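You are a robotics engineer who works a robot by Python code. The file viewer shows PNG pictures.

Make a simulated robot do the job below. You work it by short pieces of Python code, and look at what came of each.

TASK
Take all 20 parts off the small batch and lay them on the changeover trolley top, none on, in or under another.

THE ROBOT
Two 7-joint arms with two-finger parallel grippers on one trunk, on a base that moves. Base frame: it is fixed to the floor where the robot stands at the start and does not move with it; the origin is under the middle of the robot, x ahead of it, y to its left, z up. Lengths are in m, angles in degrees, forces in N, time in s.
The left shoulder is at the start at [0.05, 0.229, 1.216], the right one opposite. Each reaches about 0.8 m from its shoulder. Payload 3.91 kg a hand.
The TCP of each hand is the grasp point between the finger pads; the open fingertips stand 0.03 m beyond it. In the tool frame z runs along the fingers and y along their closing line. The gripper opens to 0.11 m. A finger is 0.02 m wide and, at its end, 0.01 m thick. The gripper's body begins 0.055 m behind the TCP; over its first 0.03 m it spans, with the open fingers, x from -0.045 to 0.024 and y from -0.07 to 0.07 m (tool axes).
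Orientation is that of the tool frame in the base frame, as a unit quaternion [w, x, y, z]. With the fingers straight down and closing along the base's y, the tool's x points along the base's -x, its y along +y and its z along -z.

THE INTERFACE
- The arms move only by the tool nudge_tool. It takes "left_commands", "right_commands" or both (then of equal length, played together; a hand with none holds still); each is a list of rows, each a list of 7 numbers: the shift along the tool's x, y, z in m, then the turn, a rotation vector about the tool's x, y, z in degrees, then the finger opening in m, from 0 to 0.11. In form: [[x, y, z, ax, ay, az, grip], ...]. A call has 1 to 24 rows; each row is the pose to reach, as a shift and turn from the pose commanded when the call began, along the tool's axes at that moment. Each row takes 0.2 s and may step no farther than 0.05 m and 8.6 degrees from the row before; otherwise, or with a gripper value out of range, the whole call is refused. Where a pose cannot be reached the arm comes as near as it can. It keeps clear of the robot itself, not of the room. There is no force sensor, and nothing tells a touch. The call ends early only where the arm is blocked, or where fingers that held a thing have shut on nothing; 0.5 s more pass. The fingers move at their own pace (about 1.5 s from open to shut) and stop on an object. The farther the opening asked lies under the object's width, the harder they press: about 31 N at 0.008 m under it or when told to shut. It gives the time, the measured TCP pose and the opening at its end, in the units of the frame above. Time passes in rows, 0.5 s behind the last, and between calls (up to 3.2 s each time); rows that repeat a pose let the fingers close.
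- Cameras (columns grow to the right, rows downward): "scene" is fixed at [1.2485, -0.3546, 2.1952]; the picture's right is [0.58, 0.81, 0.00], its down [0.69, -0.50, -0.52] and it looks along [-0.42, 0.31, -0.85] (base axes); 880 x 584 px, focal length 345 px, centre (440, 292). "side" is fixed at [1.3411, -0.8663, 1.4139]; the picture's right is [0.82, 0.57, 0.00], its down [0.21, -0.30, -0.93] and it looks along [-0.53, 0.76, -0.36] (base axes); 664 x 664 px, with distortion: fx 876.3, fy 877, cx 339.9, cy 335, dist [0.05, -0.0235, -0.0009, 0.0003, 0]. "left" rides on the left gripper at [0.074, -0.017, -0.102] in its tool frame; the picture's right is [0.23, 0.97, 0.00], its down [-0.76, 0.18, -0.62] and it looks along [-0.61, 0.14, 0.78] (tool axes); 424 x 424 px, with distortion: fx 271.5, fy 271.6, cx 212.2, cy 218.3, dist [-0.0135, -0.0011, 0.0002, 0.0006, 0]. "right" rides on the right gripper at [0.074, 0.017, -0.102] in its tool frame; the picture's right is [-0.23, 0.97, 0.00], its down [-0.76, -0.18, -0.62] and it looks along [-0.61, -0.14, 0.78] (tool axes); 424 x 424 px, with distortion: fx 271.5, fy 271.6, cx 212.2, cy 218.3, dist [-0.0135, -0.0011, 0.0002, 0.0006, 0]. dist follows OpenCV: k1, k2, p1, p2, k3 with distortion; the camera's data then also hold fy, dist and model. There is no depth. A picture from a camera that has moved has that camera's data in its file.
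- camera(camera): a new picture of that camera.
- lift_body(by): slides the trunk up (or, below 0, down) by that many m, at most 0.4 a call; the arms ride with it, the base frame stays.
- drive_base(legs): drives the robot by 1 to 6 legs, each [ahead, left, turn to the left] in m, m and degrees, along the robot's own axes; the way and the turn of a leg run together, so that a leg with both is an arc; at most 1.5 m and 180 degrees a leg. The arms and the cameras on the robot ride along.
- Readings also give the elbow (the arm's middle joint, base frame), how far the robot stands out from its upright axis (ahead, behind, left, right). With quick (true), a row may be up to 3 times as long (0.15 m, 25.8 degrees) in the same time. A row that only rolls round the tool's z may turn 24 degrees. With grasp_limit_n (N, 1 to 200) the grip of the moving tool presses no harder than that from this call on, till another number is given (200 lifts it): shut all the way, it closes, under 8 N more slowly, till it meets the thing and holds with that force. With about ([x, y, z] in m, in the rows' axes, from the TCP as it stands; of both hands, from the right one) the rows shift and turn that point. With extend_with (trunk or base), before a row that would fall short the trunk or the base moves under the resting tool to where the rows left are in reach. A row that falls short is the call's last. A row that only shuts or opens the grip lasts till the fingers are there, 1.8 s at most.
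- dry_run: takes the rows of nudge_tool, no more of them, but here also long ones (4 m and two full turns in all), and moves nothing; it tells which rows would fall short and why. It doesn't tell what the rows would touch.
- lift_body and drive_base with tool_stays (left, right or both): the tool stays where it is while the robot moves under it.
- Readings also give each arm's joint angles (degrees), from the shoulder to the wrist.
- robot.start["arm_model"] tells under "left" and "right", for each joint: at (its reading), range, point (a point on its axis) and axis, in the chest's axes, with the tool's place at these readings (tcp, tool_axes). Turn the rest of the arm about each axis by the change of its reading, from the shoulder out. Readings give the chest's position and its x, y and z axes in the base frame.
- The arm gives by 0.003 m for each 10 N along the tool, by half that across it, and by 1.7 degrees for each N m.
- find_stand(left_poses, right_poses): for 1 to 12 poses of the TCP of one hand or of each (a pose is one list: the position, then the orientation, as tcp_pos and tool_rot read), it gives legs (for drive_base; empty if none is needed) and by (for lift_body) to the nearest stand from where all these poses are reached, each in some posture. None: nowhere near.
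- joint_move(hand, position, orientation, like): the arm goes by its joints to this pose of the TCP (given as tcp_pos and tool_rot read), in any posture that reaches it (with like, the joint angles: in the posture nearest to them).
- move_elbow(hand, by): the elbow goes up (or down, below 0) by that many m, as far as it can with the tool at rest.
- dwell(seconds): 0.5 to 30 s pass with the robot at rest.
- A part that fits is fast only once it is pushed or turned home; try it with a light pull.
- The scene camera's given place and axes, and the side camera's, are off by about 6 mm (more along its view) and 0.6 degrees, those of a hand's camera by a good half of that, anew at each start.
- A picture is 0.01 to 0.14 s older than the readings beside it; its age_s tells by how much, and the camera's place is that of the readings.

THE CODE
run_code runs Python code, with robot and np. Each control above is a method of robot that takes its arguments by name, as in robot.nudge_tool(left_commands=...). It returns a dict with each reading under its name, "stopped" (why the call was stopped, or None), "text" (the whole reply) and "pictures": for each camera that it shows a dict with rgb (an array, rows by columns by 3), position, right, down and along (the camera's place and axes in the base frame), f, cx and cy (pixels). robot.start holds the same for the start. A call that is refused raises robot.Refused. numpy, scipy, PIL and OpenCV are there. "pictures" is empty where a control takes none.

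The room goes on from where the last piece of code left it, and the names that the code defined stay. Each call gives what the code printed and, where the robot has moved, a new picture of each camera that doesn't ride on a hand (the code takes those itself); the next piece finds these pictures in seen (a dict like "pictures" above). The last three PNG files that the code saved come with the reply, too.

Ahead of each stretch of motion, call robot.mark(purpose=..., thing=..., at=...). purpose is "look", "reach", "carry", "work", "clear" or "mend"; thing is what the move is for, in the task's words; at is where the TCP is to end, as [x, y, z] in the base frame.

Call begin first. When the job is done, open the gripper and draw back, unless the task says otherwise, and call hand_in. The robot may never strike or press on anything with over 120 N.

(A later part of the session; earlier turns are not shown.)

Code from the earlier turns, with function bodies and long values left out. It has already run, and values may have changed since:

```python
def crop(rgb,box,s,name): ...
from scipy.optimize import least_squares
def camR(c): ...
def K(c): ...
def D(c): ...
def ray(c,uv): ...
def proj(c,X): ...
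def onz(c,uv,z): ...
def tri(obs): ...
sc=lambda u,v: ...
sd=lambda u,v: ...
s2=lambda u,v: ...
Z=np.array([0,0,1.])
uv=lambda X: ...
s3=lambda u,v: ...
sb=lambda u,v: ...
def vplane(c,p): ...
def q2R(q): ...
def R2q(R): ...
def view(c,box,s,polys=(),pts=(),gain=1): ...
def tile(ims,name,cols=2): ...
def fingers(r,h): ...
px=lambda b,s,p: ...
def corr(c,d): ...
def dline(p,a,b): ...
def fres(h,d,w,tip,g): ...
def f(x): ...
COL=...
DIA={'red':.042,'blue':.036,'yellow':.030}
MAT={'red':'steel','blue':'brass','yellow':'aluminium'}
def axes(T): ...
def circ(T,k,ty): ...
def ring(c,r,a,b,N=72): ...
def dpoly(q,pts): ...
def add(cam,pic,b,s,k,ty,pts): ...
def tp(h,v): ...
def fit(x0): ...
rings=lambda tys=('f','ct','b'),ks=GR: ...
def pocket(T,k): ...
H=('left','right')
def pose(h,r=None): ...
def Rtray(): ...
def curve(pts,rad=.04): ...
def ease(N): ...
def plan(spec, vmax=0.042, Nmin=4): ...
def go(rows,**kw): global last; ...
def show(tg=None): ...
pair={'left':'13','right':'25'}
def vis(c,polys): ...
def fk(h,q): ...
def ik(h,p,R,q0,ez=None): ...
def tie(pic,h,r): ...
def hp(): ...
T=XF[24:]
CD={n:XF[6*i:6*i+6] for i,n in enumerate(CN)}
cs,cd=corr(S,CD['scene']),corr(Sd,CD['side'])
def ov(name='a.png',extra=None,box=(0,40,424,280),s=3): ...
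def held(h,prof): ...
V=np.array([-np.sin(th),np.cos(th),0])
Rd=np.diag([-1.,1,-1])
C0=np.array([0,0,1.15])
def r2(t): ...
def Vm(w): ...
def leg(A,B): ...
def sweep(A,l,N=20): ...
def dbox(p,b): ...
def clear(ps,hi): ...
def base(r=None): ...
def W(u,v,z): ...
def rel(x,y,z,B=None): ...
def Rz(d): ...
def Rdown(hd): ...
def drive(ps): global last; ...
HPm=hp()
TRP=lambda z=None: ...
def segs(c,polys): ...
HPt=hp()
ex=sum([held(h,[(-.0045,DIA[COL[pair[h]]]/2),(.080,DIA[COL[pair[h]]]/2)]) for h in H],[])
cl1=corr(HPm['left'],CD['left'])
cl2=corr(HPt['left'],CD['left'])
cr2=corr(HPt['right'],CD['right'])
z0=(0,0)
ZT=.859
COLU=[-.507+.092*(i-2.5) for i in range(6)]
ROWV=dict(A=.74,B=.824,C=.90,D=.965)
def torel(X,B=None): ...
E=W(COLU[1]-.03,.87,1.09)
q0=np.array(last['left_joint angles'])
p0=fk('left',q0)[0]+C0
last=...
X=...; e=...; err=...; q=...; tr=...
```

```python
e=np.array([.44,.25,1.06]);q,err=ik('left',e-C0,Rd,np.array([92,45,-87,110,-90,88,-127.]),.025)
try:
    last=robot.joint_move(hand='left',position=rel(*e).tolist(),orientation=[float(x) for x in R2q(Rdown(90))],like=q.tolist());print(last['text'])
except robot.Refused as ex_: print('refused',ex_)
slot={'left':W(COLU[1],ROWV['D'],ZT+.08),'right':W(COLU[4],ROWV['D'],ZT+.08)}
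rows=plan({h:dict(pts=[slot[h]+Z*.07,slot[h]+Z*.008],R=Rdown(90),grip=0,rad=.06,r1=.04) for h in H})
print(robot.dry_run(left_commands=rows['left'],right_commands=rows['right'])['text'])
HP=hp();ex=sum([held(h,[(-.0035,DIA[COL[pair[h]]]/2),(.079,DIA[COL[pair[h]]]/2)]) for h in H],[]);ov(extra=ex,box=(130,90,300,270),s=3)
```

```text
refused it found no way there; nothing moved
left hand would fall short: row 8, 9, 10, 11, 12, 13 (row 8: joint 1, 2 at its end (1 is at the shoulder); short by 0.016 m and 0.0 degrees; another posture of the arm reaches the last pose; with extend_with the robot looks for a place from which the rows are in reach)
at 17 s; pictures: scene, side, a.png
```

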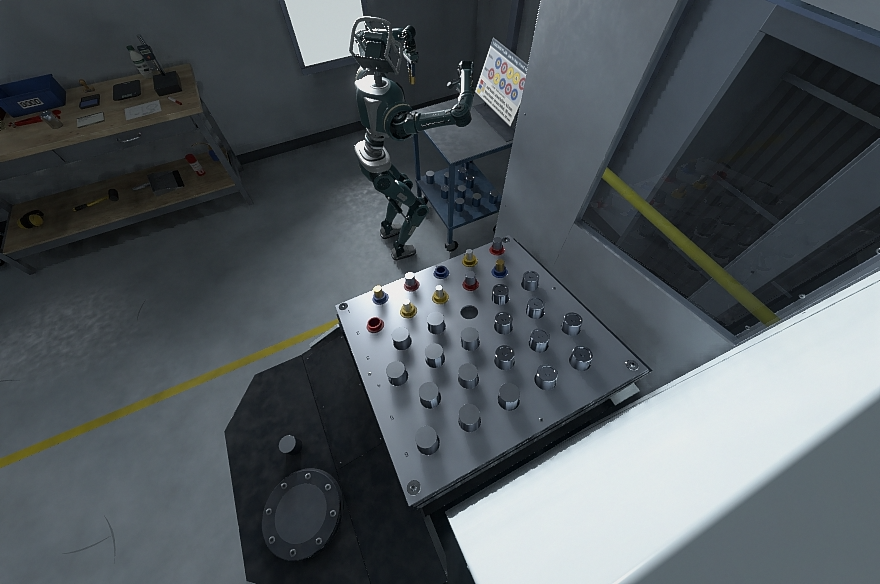

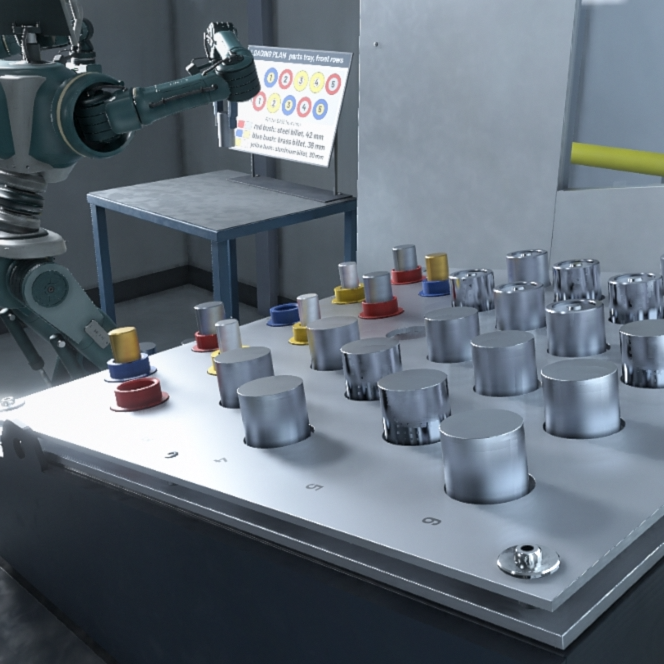

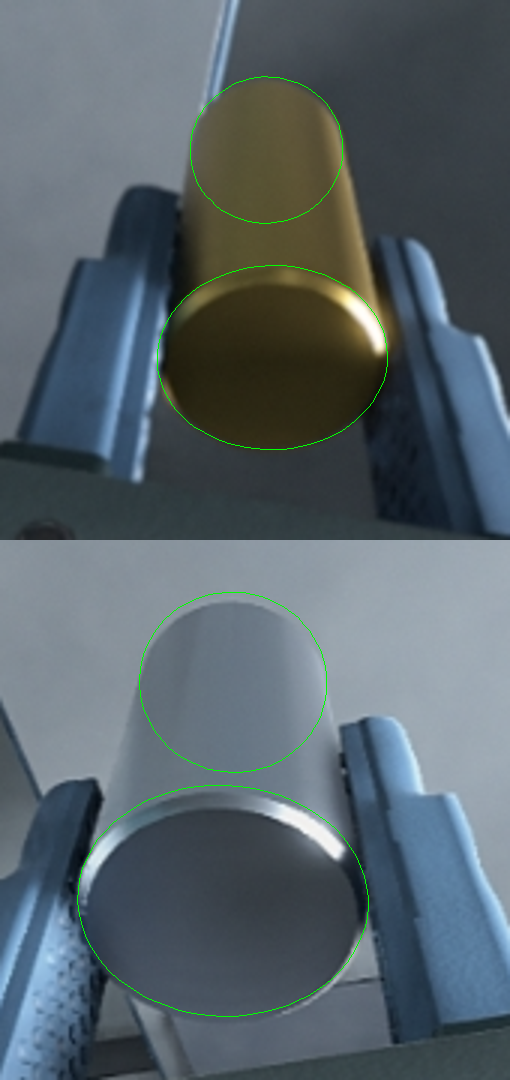

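```python
done=False
for e,ez in [((.42,.27,1.08),0.0),((.40,.29,1.07),-.02),((.38,.32,1.08),0.0),((.38,.35,1.06),-.02),((.36,.36,1.08),0.0),((.36,.40,1.06),-.01)]:
    e=np.array(e);q,err=ik('left',e-C0,Rd,np.array([92,45,-87,110,-90,88,-127.]),ez)
    tr=[fk('left',q0+(q-q0)*t) for t in np.linspace(0,1,21)]
    print(e,q.round(0),'tilt',max(np.degrees(np.arccos(min(1,-t[1][2,2]))) for t in tr).round(0))
    try:
        last=robot.joint_move(hand='left',position=rel(*e).tolist(),orientation=[float(x) for x in R2q(Rdown(90))],like=q.tolist());print(last['text']);done=True;break
    except robot.Refused as ex_: print('refused',ex_)
print(R2q(Rdown(90)),last['left_tool_rot'])
rows=plan({h:dict(pts=[slot[h]+Z*.07,slot[h]+Z*.008],R=Rdown(90),grip=0,rad=.06,r1=.04) for h in H})
print(robot.dry_run(left_commands=rows['left'],right_commands=rows['right'])['text'])
```

```text
[0.42 0.27 1.08] [  87.   56.  -64.  108.  -84.  113. -127.] tilt 15.0
refused it found no way there; nothing moved
[0.4  0.29 1.07] [  80.   60.  -56.  113.  -85.  115. -128.] tilt 12.0
refused it found no way there; nothing moved
[0.38 0.32 1.08] [  86.   68.  -62.  115.  -81.  113. -132.] tilt 10.0
refused it found no way there; nothing moved
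[0.38 0.35 1.06] [  74.   72.  -51.  114.  -85.  113. -138.] tilt 6.0
refused it found no way there; nothing moved
[0.36 0.36 1.08] [  84.   76.  -59.  116.  -80.  113. -139.] tilt 6.0
refused it found no way there; nothing moved
[0.36 0.4  1.06] [  70.   81.  -48.  114.  -84.  111. -148.] tilt 3.0
refused it found no way there; nothing moved
[np.float64(0.0), np.float64(-0.6467897795104596), np.float64(0.7626683296956883), np.float64(0.0)] [0.001, -0.646, 0.764, 0.001]
left hand would fall short: row 8, 9, 10, 11, 12, 13 (row 8: joint 1, 2 at its end (1 is at the shoulder); short by 0.016 m and 0.0 degrees; another posture of the arm reaches the last pose; with extend_with the robot looks for a place from which the rows are in reach)
at 17 s; pictures: scene, side
```

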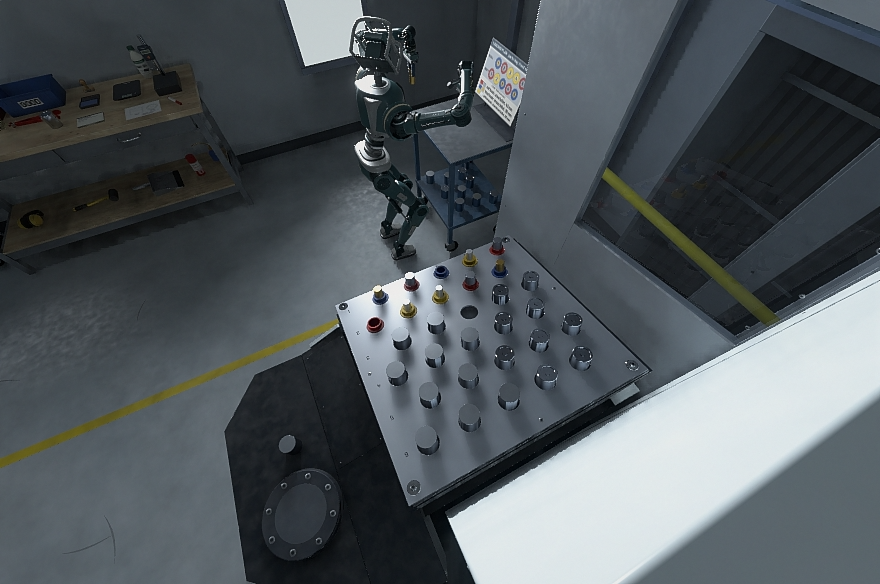

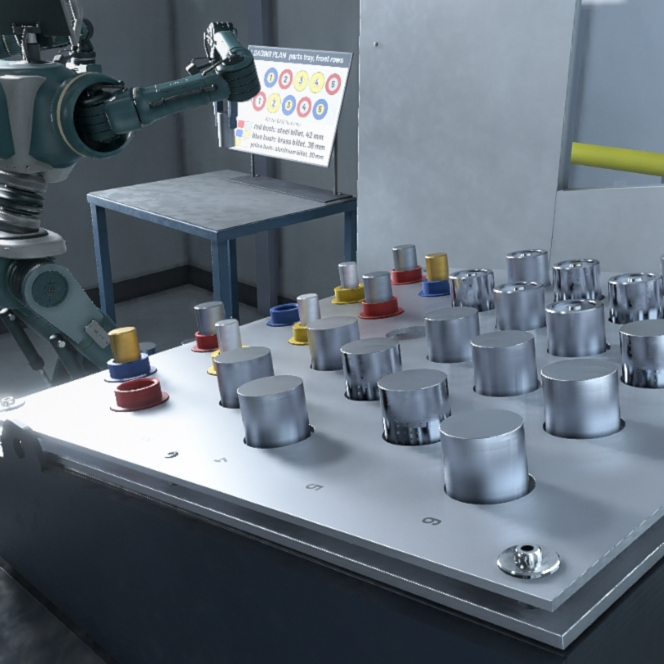

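```python
import itertools,time
t0=time.time();res=[]
for x,y,z in itertools.product((.32,.28,.24,.2),(.32,.38,.44),(1.03,.98)):
    try: rows=plan({'left':dict(pts=[rel(x,y,z),slot['left']+Z*.06,slot['left']+Z*.008],R=Rdown(90),grip=0,rad=[.05,.05],r1=.04)},vmax=.048)
    except Exception as e_: print(x,y,z,'long');continue
    d=robot.dry_run(left_commands=rows['left'])['text'];print(x,y,z,len(rows['left']),d[:130])
    if time.time()-t0>100: break
```

```text
0.32 0.32 1.03 13 left hand would fall short: row 9, 10, 11, 12, 13 (row 9: joint 1, 2 at its end (1 is at the shoulder); short by 0.032 m and 0.0 d
0.32 0.32 0.98 14 left hand would fall short: row 10, 11, 12, 13, 14 (row 10: joint 1, 2 at its end (1 is at the shoulder); short by 0.036 m and 0.0
0.32 0.38 1.03 14 left hand would fall short: row 10, 11, 12, 13, 14 (row 10: joint 1, 2 at its end (1 is at the shoulder); short by 0.035 m and 0.0
0.32 0.38 0.98 16 left hand would fall short: row 11, 12, 13, 14, 15, 16 (row 11: joint 1, 2 at its end (1 is at the shoulder); short by 0.012 m and
0.32 0.44 1.03 17 left hand would fall short: row 12, 13, 14, 15, 16, 17 (row 12: joint 1, 2 at its end (1 is at the shoulder); short by 0.018 m and
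0.32 0.44 0.98 18 left hand would fall short: row 13, 14, 15, 16, 17, 18 (row 13: joint 1, 2 at its end (1 is at the shoulder); short by 0.022 m and
0.28 0.32 1.03 14 left hand would fall short: row 10, 11, 12, 13, 14 (row 10: joint 1, 2 at its end (1 is at the shoulder); short by 0.037 m and 0.0
0.28 0.32 0.98 16 left hand would fall short: row 11, 12, 13, 14, 15, 16 (row 11: joint 1, 2 at its end (1 is at the shoulder); short by 0.013 m and
0.28 0.38 1.03 16 left hand would fall short: row 11, 12, 13, 14, 15, 16 (row 11: joint 1, 2 at its end (1 is at the shoulder); short by 0.012 m and
0.28 0.38 0.98 17 left hand would fall short: row 12, 13, 14, 15, 16, 17 (row 12: joint 1, 2 at its end (1 is at the shoulder); short by 0.016 m and
0.28 0.44 1.03 18 left hand would fall short: row 13, 14, 15, 16, 17, 18 (row 13: joint 1, 2 at its end (1 is at the shoulder); short by 0.022 m and
0.28 0.44 0.98 19 left hand would fall short: row 14, 15, 16, 17, 18, 19 (row 14: joint 1, 2 at its end (1 is at the shoulder); short by 0.025 m and
0.24 0.32 1.03 16 left hand would fall short: row 11, 12, 13, 14, 15, 16 (row 11: joint 1, 2 at its end (1 is at the shoulder); short by 0.011 m and
0.24 0.32 0.98 17 left hand would fall short: row 12, 13, 14, 15, 16, 17 (row 12: joint 1, 2 at its end (1 is at the shoulder); short by 0.016 m and
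0.24 0.38 1.03 17 left hand would fall short: row 12, 13, 14, 15, 16, 17 (row 12: joint 1, 2 at its end (1 is at the shoulder); short by 0.014 m and
0.24 0.38 0.98 18 left hand would fall short: row 13, 14, 15, 16, 17, 18 (row 13: joint 1, 2 at its end (1 is at the shoulder); short by 0.019 m and
0.24 0.44 1.03 19 every row is in reach
0.24 0.44 0.98 20 every row is in reach
0.2 0.32 1.03 18 left hand would fall short: row 5, 6, 13, 14, 15, 16, 17, 18 (row 5: joint 4 at its end (1 is at the shoulder); short by 0.008 m a
0.2 0.32 0.98 19 left hand would fall short: row 6, 7 (row 6: joint 4 at its end (1 is at the shoulder); short by 0.038 m and 0.0 degrees; another 
0.2 0.38 1.03 19 left hand would fall short: row 14, 15, 16, 17, 18, 19 (row 14: joint 1, 2 at its end (1 is at the shoulder); short by 0.025 m and
0.2 0.38 0.98 20 every row is in reach
0.2 0.44 1.03 21 every row is in reach
0.2 0.44 0.98 22 every row is in reach
at 17 s; pictures: scene, side
```

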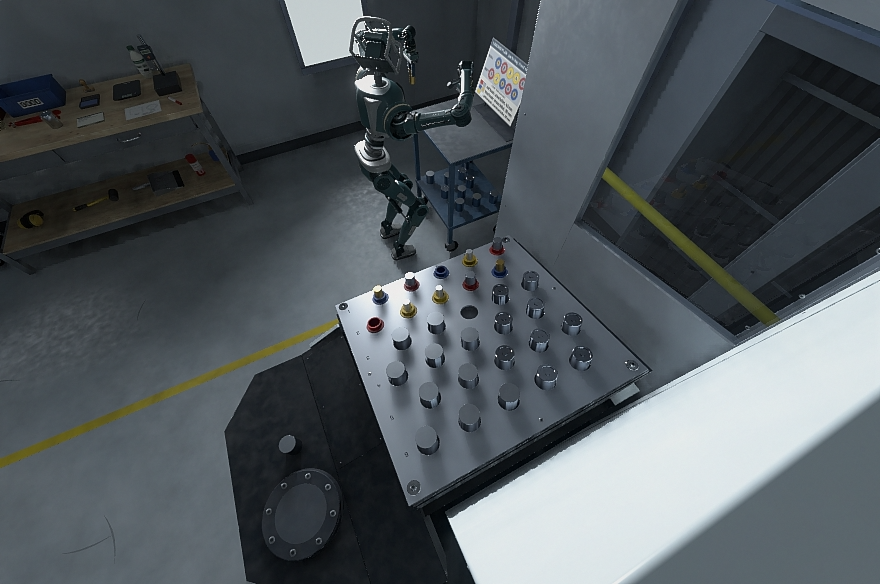

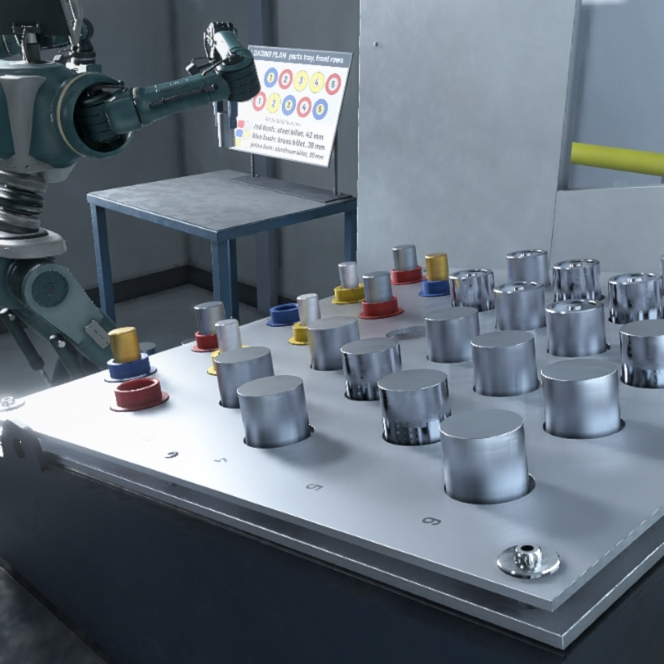

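```python
rows=plan({'left':dict(pts=[rel(.23,.45,1.0),slot['left']+Z*.06,slot['left']+Z*.01],R=Rdown(90),grip=0,rad=[.05,.05],r1=.04),
 'right':dict(pts=[slot['right']+Z*.07,slot['right']+Z*.01],R=Rdown(90),grip=0,rad=.06,r1=.04)},vmax=.046)
d=robot.dry_run(left_commands=rows['left'],right_commands=rows['right'])['text'];print(d)
if d.startswith('every'):
    robot.mark(purpose='carry',thing='brass and steel billets to the changeover trolley top',at=slot['left'].tolist())
    go(rows);show(slot);print(last['left_joint angles'],last['right_joint angles'],last['left_elbow'],last['right_elbow'])
def fx(n): return corr(robot.camera(camera=n)['pictures'][n],CD[n])
ex=sum([held(h,[(-.0035,DIA[COL[pair[h]]]/2),(.079,DIA[COL[pair[h]]]/2)]) for h in H],[])
HP=hp();ov(extra=[],box=(100,60,330,270),s=3)
view(fx('side'),(180,130,330,220),9,ex).save('b.png')
```

```text
every row is in reach
left [-0.4799  1.0567  0.9489] uv [-0.646   0.9641  0.9489] gap 0.0358 z [ 0.0013 -0.0015 -1.    ] err [-1.2 -0.7  9.9]
right [-0.2058  1.0113  0.9479] uv [-0.3682  0.9641  0.9479] gap 0.0418 z [ 0.0015  0.0013 -1.    ] err [ 0.6 -1.   8.9]
t 23.5 [-0.4297, 0.4463, 80.1] [0.644, 0.295, 0.389, 0.366] [-0.4289, 0.4472, 1.1488]
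[80.5, 20.2, -73.0, 59.9, -104.7, 97.2, -142.2] [90.5, 17.2, -93.2, 57.3, -88.0, 87.5, -140.1] [-0.6862, 0.836, 1.1032] [-0.0719, 0.7444, 1.1514]
at 24 s; pictures: scene, side, a.png, b.png
```

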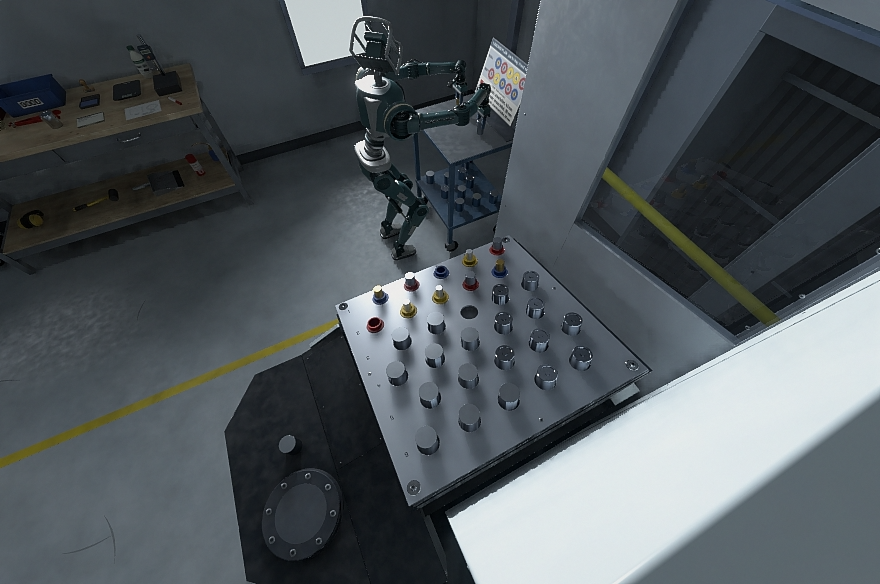

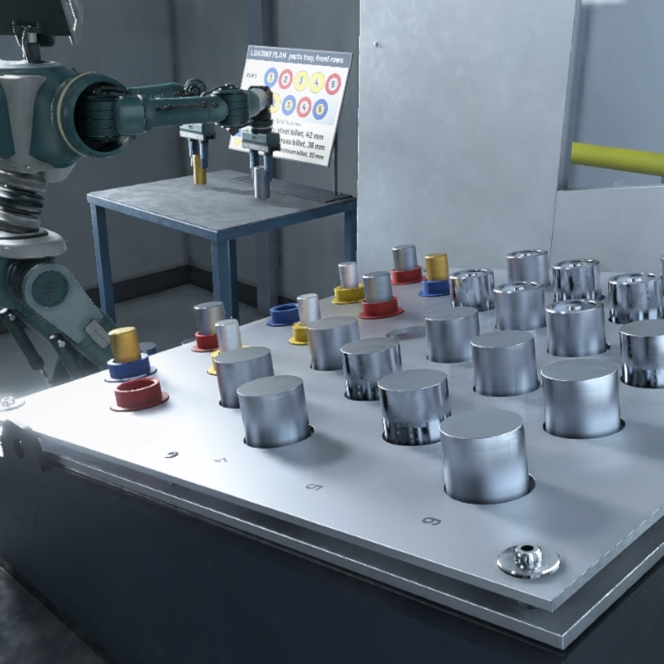

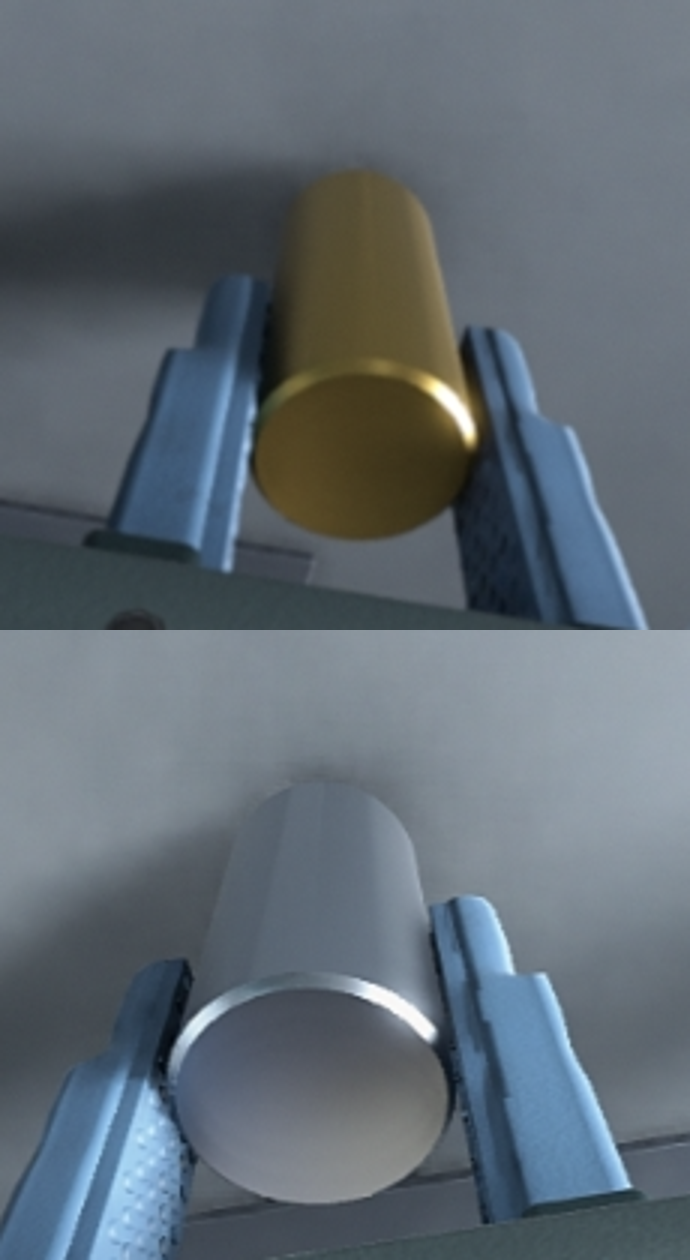

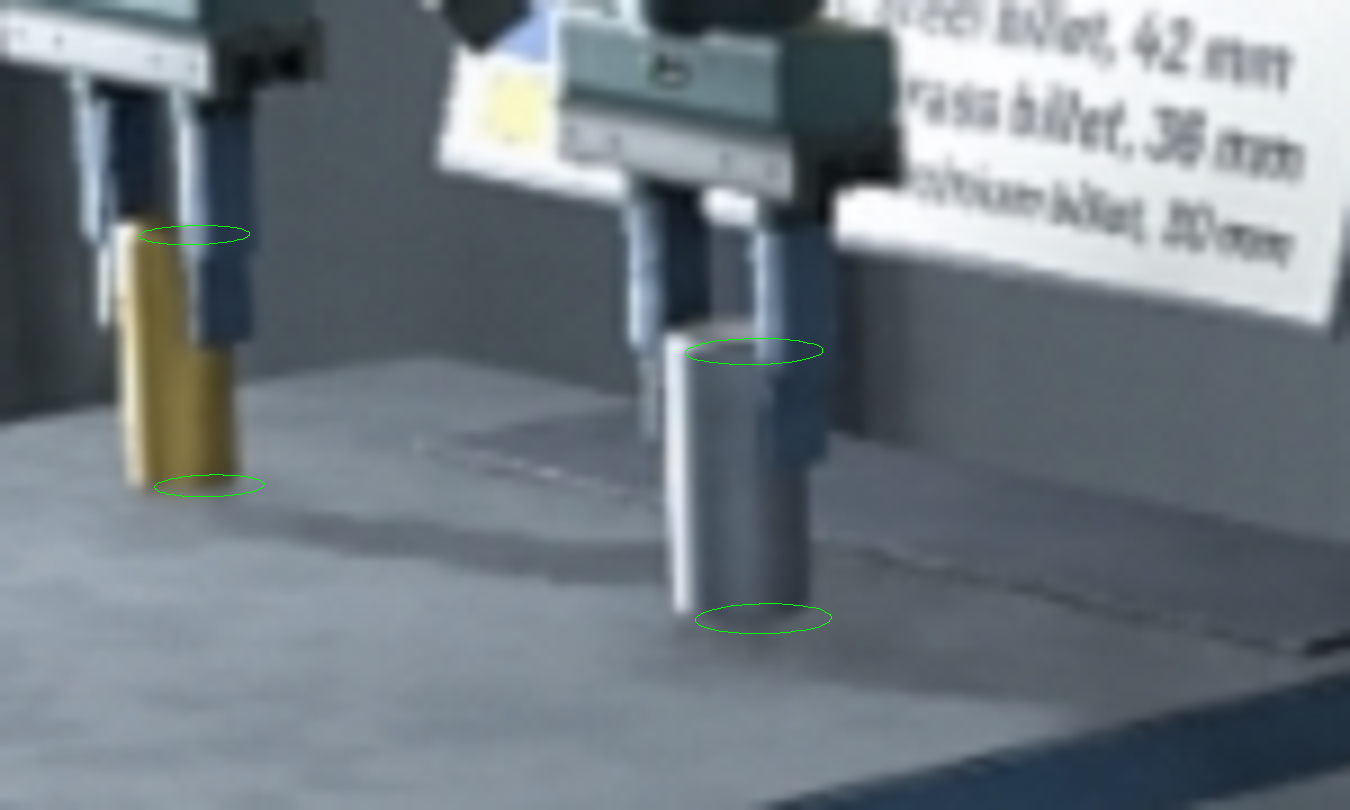

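```python
def fkz(h): return fk(h,last[h+'_joint angles'])[0][2]+1.15
print([round(fkz(h),4) for h in H])
go({h:[[0,0,z,0,0,0,0] for z in(.005,.01,.014)] for h in H});show(slot);print([round(fkz(h),4) for h in H])
HP=hp();ov(extra=[],box=(100,60,330,270),s=3)
view(fx('side'),(180,130,330,220),9,ex).save('b.png')
```

```text
[np.float64(0.949), np.float64(0.9501)]
left [-0.4801  1.0574  0.9382] uv [-0.6464  0.9648  0.9382] gap 0.0358 z [-0.0013  0.0015 -1.    ] err [-1.4  0.  -0.8]
right [-0.206   1.0116  0.9375] uv [-0.3685  0.9644  0.9375] gap 0.0418 z [ 0.0015  0.0013 -1.    ] err [ 0.4 -0.7 -1.5]
t 24.3 [-0.4297, 0.4463, 80.1] [0.644, 0.295, 0.39, 0.365] [-0.4291, 0.4449, 1.1491]
[np.float64(0.9387), np.float64(0.9379)]
at 24 s; pictures: scene, side, a.png, b.png
```

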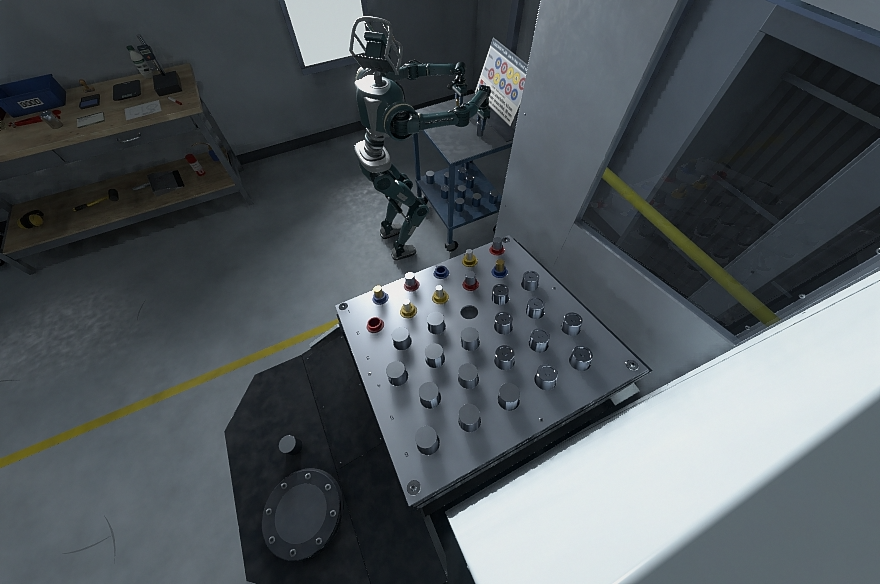

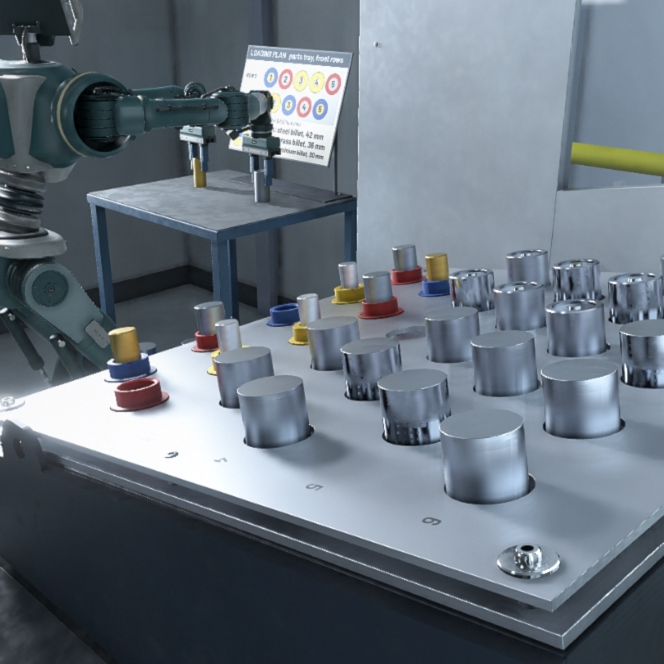

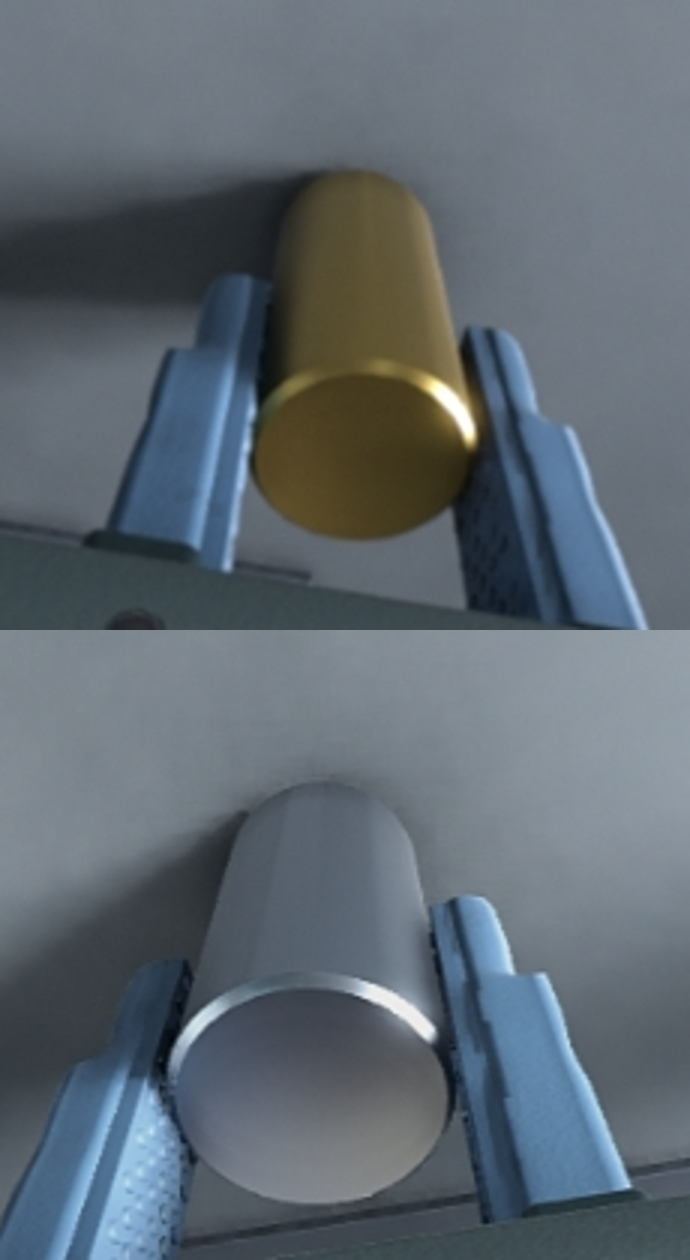

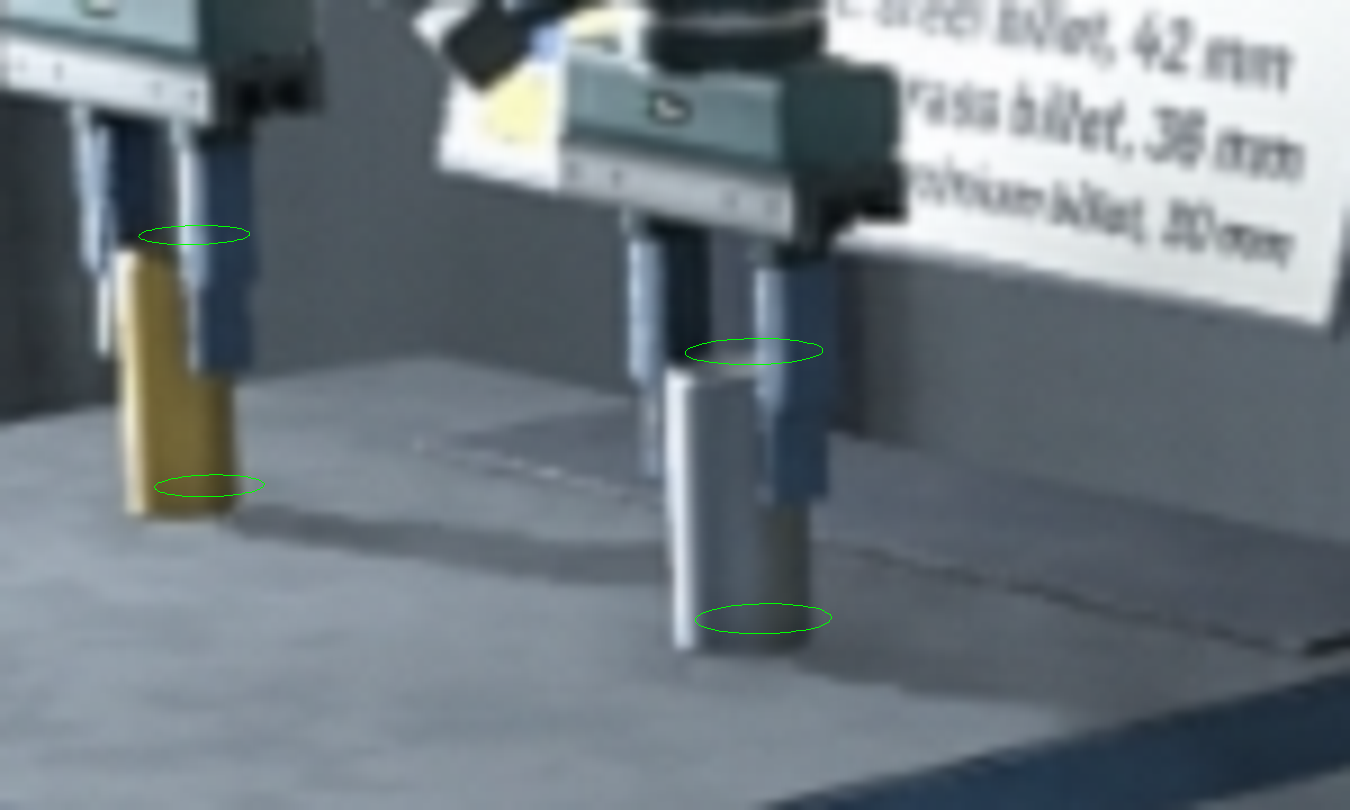

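```python
ZB=.938
def dry(rows):
    d=robot.dry_run(**{h+'_commands':r for h,r in rows.items()})['text']
    if not d.startswith('every'): raise Exception(d)
def tray_stand(pair): return (.09,float(np.mean([pocket(T,pair[h])@V for h in H])),0.)
def hi_now():
    return [(*torel(pose(h)[0])[:2],.085) for h in H]+[(*torel(np.array(last[h+'_elbow']))[:2],.07) for h in H]
def route(B):
    A=base();hi=hi_now();best=None
    for u,v,t in itertools.product((-.25,-.3,-.35,-.4,-.45),(.1,.15,.2,.25,.3),(15,25,35,45,55)):
        M=(u,v,t);c=clear([A,M,B],hi);ls=[leg(A,M),leg(M,B)]
        cost=sum(np.hypot(np.hypot(l[0],l[1]),np.radians(l[2])*.4) for l in ls)+10*(max(0,.125-c['mach'])+max(0,.11-c['sign'])+max(0,.10-c['tro']))
        if best is None or cost<best[0]: best=(cost,M,c)
    print('via',best[1],best[2])
    assert min(best[2].values())>.045
    return [best[1],B]
def name(pair,kind):
    return ' and '.join((MAT[COL[pair[h]]]+' billet') if kind=='billet' else (COL[pair[h]]+' bush') for h in H)
GH={'billet':.056,'bush':.0335};OPEN={'billet':.07,'bush':.08};HOV={'billet':.135,'bush':.115}
def leave(open_to,nxt,kind,what,B=None):
    a,b,n=axes(T);B=B or tray_stand(nxt);dh=base()[2]-B[2];spec={}
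    for h in H:
        e=rel(*torel(pocket(T,nxt[h])+n*HOV[kind],B));p=pose(h)[0]
        spec[h]=dict(pts=[np.r_[p[:2],max(p[2]+.085,min(e[2],1.02))],e],R=Rz(dh)@Rtray(),grip=open_to,rad=.04,r0=.05)
    rows=plan(spec)
    for h in H:
        for r in rows[h]:
            if r[2]<-.05: r[6]=OPEN[kind]
        rows[h]=[[0,0,0,0,0,0,open_to]]+rows[h]
    dry(rows);robot.mark(purpose='clear',thing=what,at=spec['right']['pts'][-1].tolist());go(rows)
    assert not last['stopped']
    ps=route(B)
    robot.mark(purpose='reach',thing=name(nxt,kind)+' of the small batch',at=(pocket(T,nxt['right'])+n*GH[kind]).tolist())
    drive(ps);show({h:pocket(T,nxt[h])+n*HOV[kind] for h in H})
def tro(nm='b.png'): view(fx('side'),(80,140,360,245),5).save(nm)
old=name(pair,'billet');pair={'left':'22','right':'15'}
leave(.07,pair,'billet',old);print(last['left_joint angles'],last['right_joint angles'])
HP=hp();ov();tro()
```

```text
via (-0.25, 0.1, 45) {'tro': 0.07, 'tab': 0.11, 'sign': 0.078, 'mach': 0.136}
base [0.089 0.141 0.066] asked [0.09  0.142 0.   ] t 34.4
left [0.6495 0.2218 1.0784] uv [0.6046 0.3249 1.0784] gap 0.0698 z [ 0.1793 -0.031  -0.9833] err [-2.6 -0.6 -5. ]
right [ 0.4663 -0.1197  1.0572] uv [ 0.4796 -0.0419  1.0572] gap 0.0697 z [ 0.1814 -0.0286 -0.983 ] err [-2.  -0.4 -2.4]
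t 34.4 [0.1105, 0.1277, -9.4] [0.55, 0.295, 0.475, 0.521] [0.1109, 0.1243, 1.1477]
[94.2, 38.3, -74.2, 92.6, -94.4, 101.9, -127.2] [105.1, 52.1, -87.2, 123.2, -84.2, 93.7, -108.8]
at 34 s; pictures: scene, side, a.png, b.png
```

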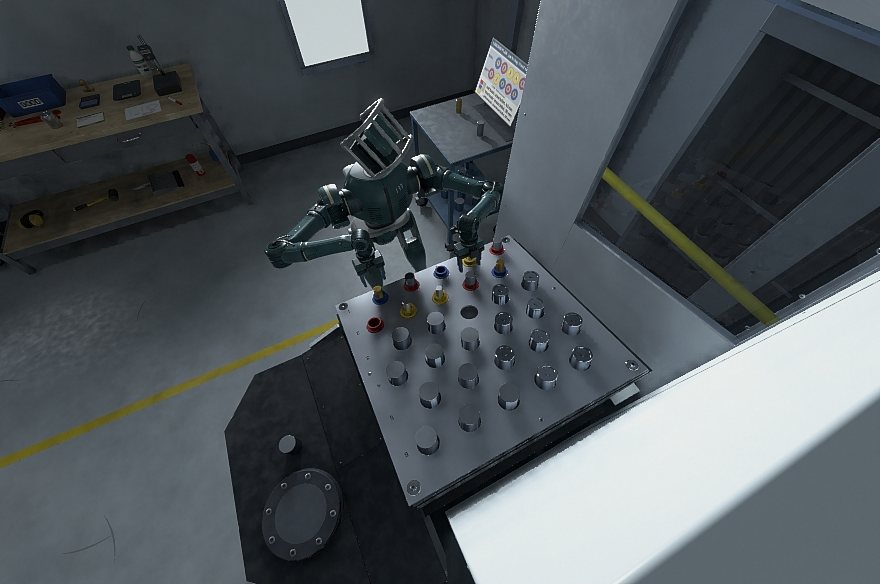

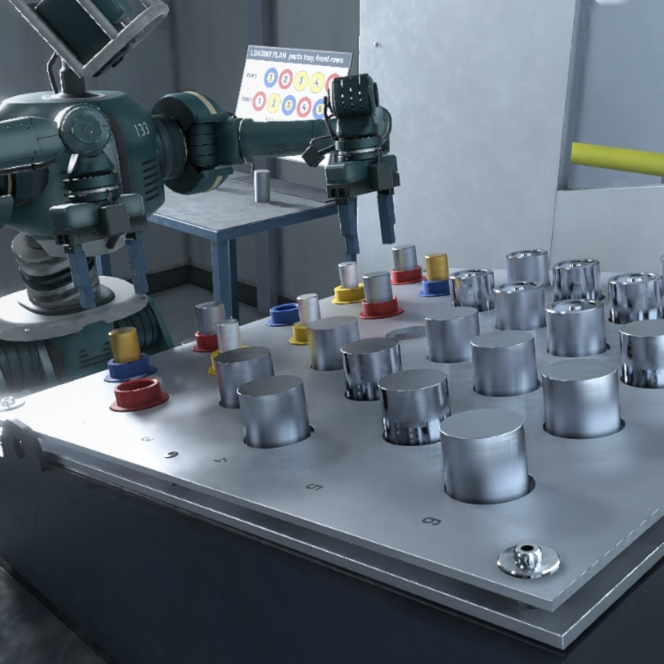

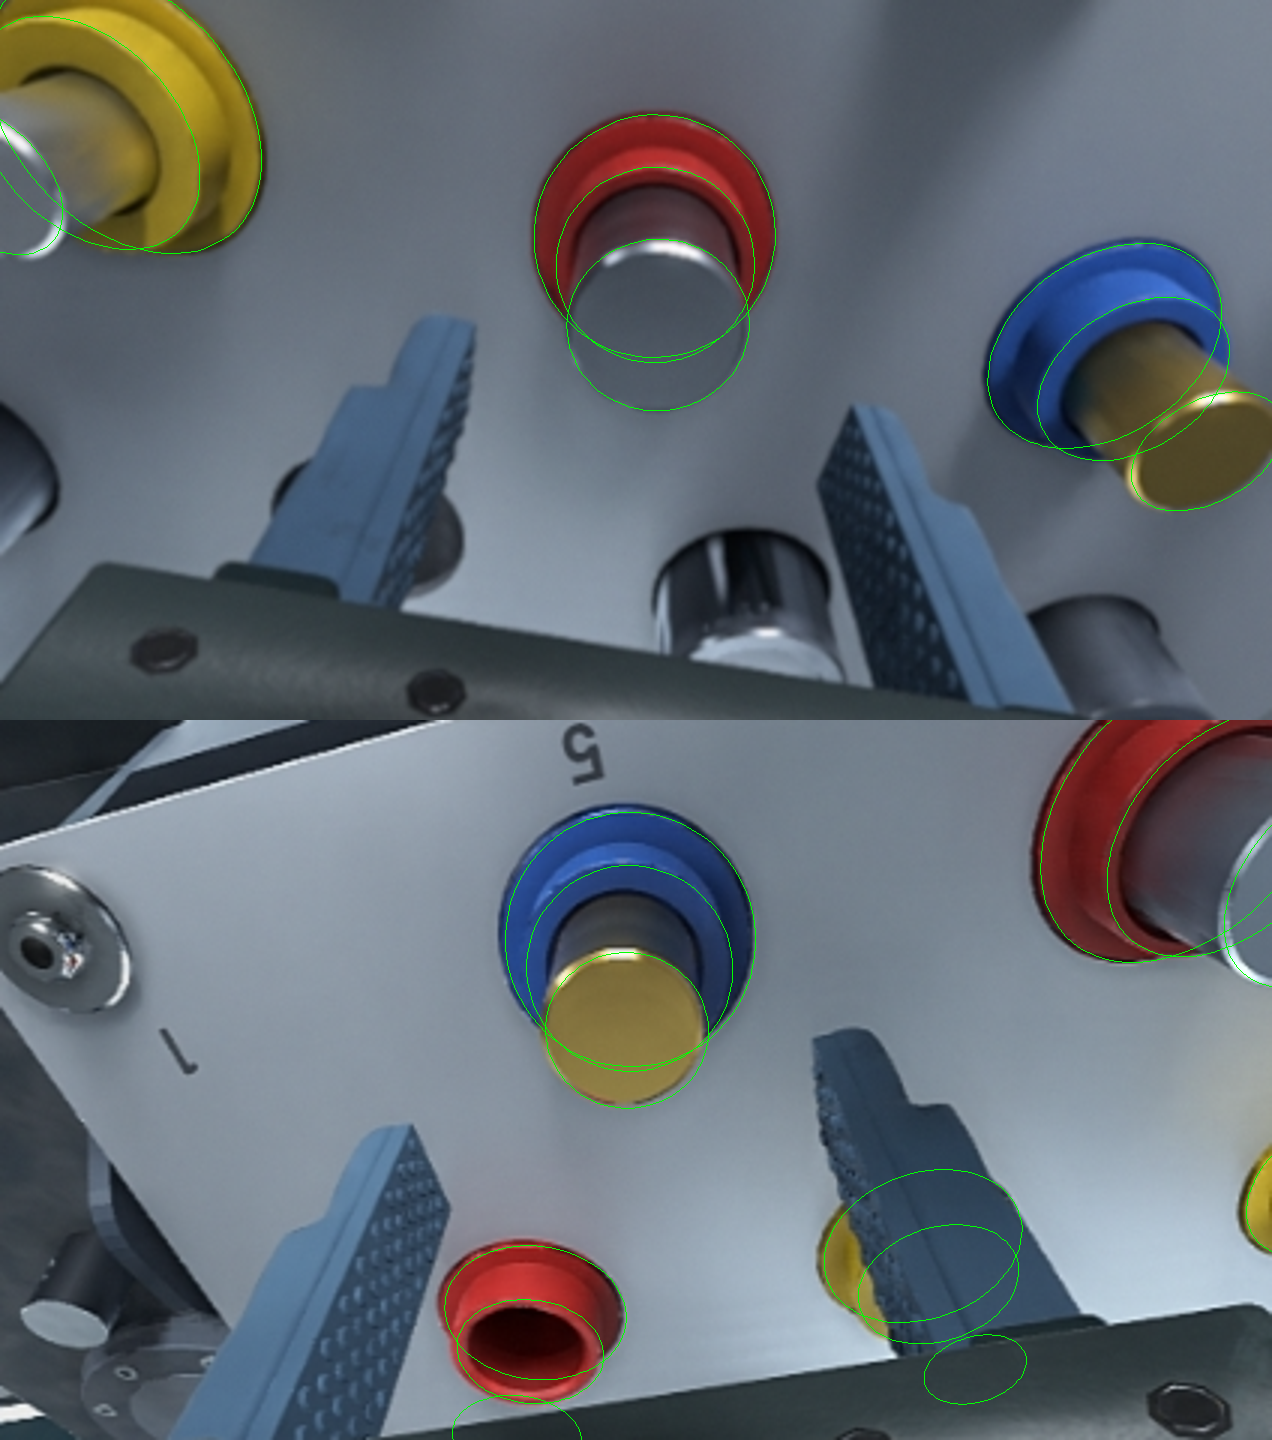

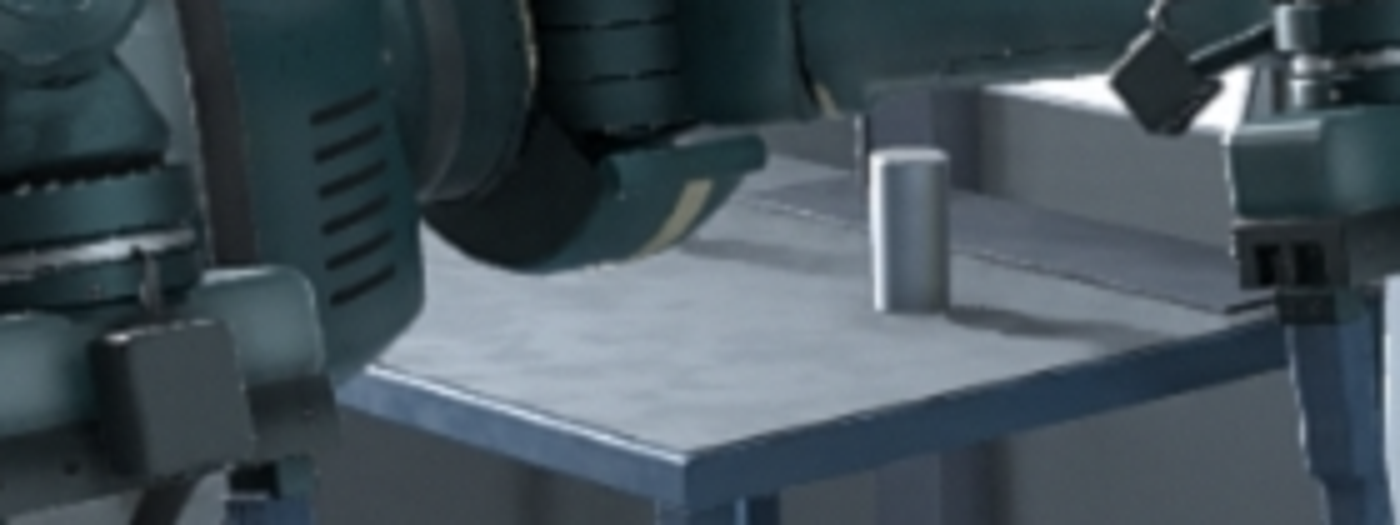

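```python
from scipy.ndimage import map_coordinates
def locate(h,k):
    c=corr(HP[h],CD[h]);a,b,n=axes(T);p=pocket(T,k);im=c['rgb'].astype(float);s=im.sum(2)+30
    ch={'red':im[...,0]-im[...,1],'blue':im[...,2]-im[...,0],'yellow':im[...,1]-im[...,2]}[COL[k]]
    rr=np.linspace(.030,.042,61);pts=[]
    for t in np.radians(np.linspace(75,285,43)):
        d=np.cos(t)*a+np.sin(t)*b;q=proj(c,p+np.outer(rr,d));v=map_coordinates(ch,[q[:,1],q[:,0]],order=1)
        g=np.convolve(-np.gradient(v),np.ones(5)/5,'same');i=np.argmax(g);pts.append([rr[i]*np.cos(t),rr[i]*np.sin(t)])
    pts=np.array(pts);o=least_squares(lambda x:np.r_[(np.linalg.norm(pts-x[:2],axis=1)-x[2])/.0003,(x[2]-.0348)/.0001],[0,0,.0348],loss='soft_l1',x_scale=.001)
    print(h,k,'offset mm',(o.x*1000).round(1),'rms',(np.sqrt((o.fun[:-1]**2).mean())*.3).round(2))
    assert np.abs(o.x[:2]).max()<.004
    return p+a*o.x[0]+b*o.x[1]
CZ={'billet':1.10,'bush':1.06}
def pick(pair,kind):
    a,b,n=axes(T);tg={h:locate(h,pair[h])+n*GH[kind]+a*(-.0003 if kind=='billet' else 0) for h in H}
    wd={h:DIA[COL[pair[h]]] if kind=='billet' else .054 for h in H}
    rows=plan({h:dict(pts=[tg[h]+n*.04,tg[h]],R=Rtray(),grip=OPEN[kind],r1=.03) for h in H},vmax=.022)
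    for h in H: rows[h].append(rows[h][-1][:6]+[0.0])
    dry(rows);robot.mark(purpose='reach',thing=name(pair,kind)+' of the small batch',at=tg['right'].tolist());go(rows);show(tg)
    assert not last['stopped'] and all(abs(last[h+'_finger_gap']-wd[h])<.004 for h in H)
    gh={h:float((pose(h)[0]-tg[h])@n) for h in H}
    spec={h:dict(pts=[pose(h)[0]+n*(.10 if kind=='billet' else .08),rel(.47,.138*s,CZ[kind])],R=Rdown(base()[2]),grip=0,rad=.04,r0=.06 if kind=='billet' else .045) for h,s in zip(H,(1,-1))}
    rows=plan(spec,vmax=.032);dry(rows)
    robot.mark(purpose='carry',thing=name(pair,kind)+' to the changeover trolley top',at=spec['right']['pts'][-1].tolist());go(rows);show()
    assert not last['stopped'] and all(abs(last[h+'_finger_gap']-wd[h])<.004 for h in H)
    return gh
def inhand(pair,kind):
    global HP
    HP=hp();ex=sum([held(h,[(-.0035,DIA[COL[pair[h]]]/2),(.080,DIA[COL[pair[h]]]/2)] if kind=='billet' else [(.0135,.027),(.0335,.035),(.058,.035)]) for h in H],[])
    ims=[]
    for h in H:
        c=corr(HP[h],CD[h]);ims.append(view(c,(90,30,335,270),2.2,vis(c,ex)))
    tile(ims,'a.png',2);return ex
gh=pick(pair,'billet');inhand(pair,'billet');
```

```text
left 22 offset mm [-0.1 -0.3 34.7] rms 0.22
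right 15 offset mm [-1.2 -1.1 34.4] rms 0.32
left [0.6659 0.2202 1.0072] uv [0.621  0.326  1.0072] gap 0.0417 z [ 0.1848 -0.0356 -0.9821] err [-0.4  0.5  1.4]
right [ 0.483  -0.1215  0.981 ] uv [ 0.4964 -0.041   0.981 ] gap 0.0356 z [ 0.1833 -0.0311 -0.9826] err [ 1.7  1.2 -0.7]
t 36.7 [0.1109, 0.1276, -9.4] [0.567, 0.295, 0.476, 0.521] [0.1112, 0.1244, 1.1477]
STOPPED time: 38.0
left_tcp_pos: [0.6487, 0.22, 1.0835]
left_tool_rot: [0.076, 0.084, 0.994, -0.007]
left_finger_gap: 0.0
left_joint angles: [95.7, 37.4, -75.6, 90.6, -92.1, 102.5, -127.7]
left_elbow: [0.475, 0.4719, 1.1763]
right_tcp_pos: [0.4794, -0.1153, 1.0729]
right_tool_rot: [0.067, 0.083, 0.994, -0.006]
right_finger_gap: 0.0356
right_joint angles: [106.3, 49.0, -86.5, 117.7, -80.5, 96.1, -110.4]
right_elbow: [0.2934, -0.3575, 1.2087]
left joints allow a turn about the tool's z of: [40.0, -300.0]
right joints allow a turn about the tool's z of: [280.0, -60.0]
trunk travel left (down, up): [-0.367, 0.136]
robot x, y, heading: [0.1109, 0.1276, -9.4]
stands out: [0.553, 0.295, 0.471, 0.51]
chest position: [0.11, 0.1244, 1.1479]
chest axes: [[0.9867, -0.1624, -0.0007], [0.1624, 0.9867, 0.0], [0.0007, -0.0001, 1.0]]
stopped in row 5 (left hand): the held thing left the tool; the commanded pose is now the measured one
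left [0.6487 0.22   1.0835] uv [0.6041 0.323  1.0835] gap 0.0 z [ 0.1498 -0.0267 -0.9884] 
right [ 0.4794 -0.1153  1.0729] uv [ 0.4918 -0.0355  1.0729] gap 0.0356 z [ 0.1323 -0.0231 -0.9909] 
t 38.0 [0.1109, 0.1276, -9.4] [0.553, 0.295, 0.471, 0.51] [0.11, 0.1244, 1.1479]
Traceback (most recent call last):
  File "code30", line 35, in <module>
    gh=pick(pair,'billet');inhand(pair,'billet');
  File "code30", line 26, in pick
    assert not last['stopped'] and all(abs(last[h+'_finger_gap']-wd[h])<.004 for h in H)
           ^^^^^^^^^^^^^^^^^^^^^^^^^^^^^^^^^^^^^^^^^^^^^^^^^^^^^^^^^^^^^^^^^^^^^^^^^^^^^
AssertionError
at 38 s; pictures: scene, side
```

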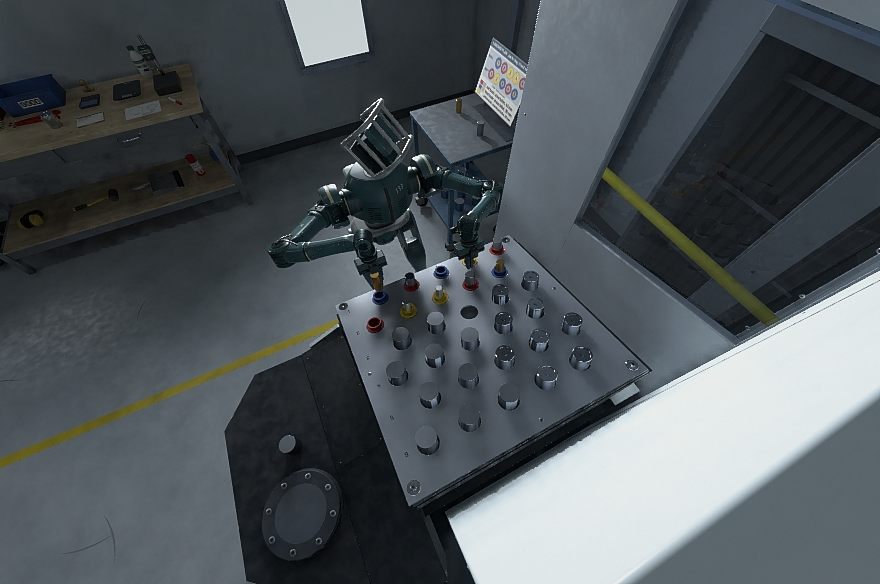

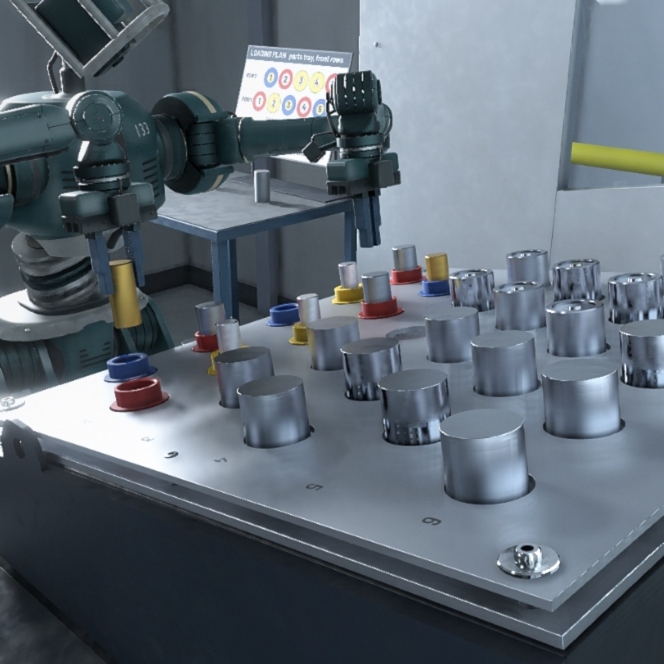

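```python
HP=hp();ov()
view(fx('side'),(320,190,460,330),7,rings(ks=['22'])).save('b.png')
print(locate('left','22'))
```

```text
left 22 offset mm [-1.1 -0.4 34.8] rms 0.18
[0.676  0.218  0.9506]
at 38 s; pictures: a.png, b.png
```

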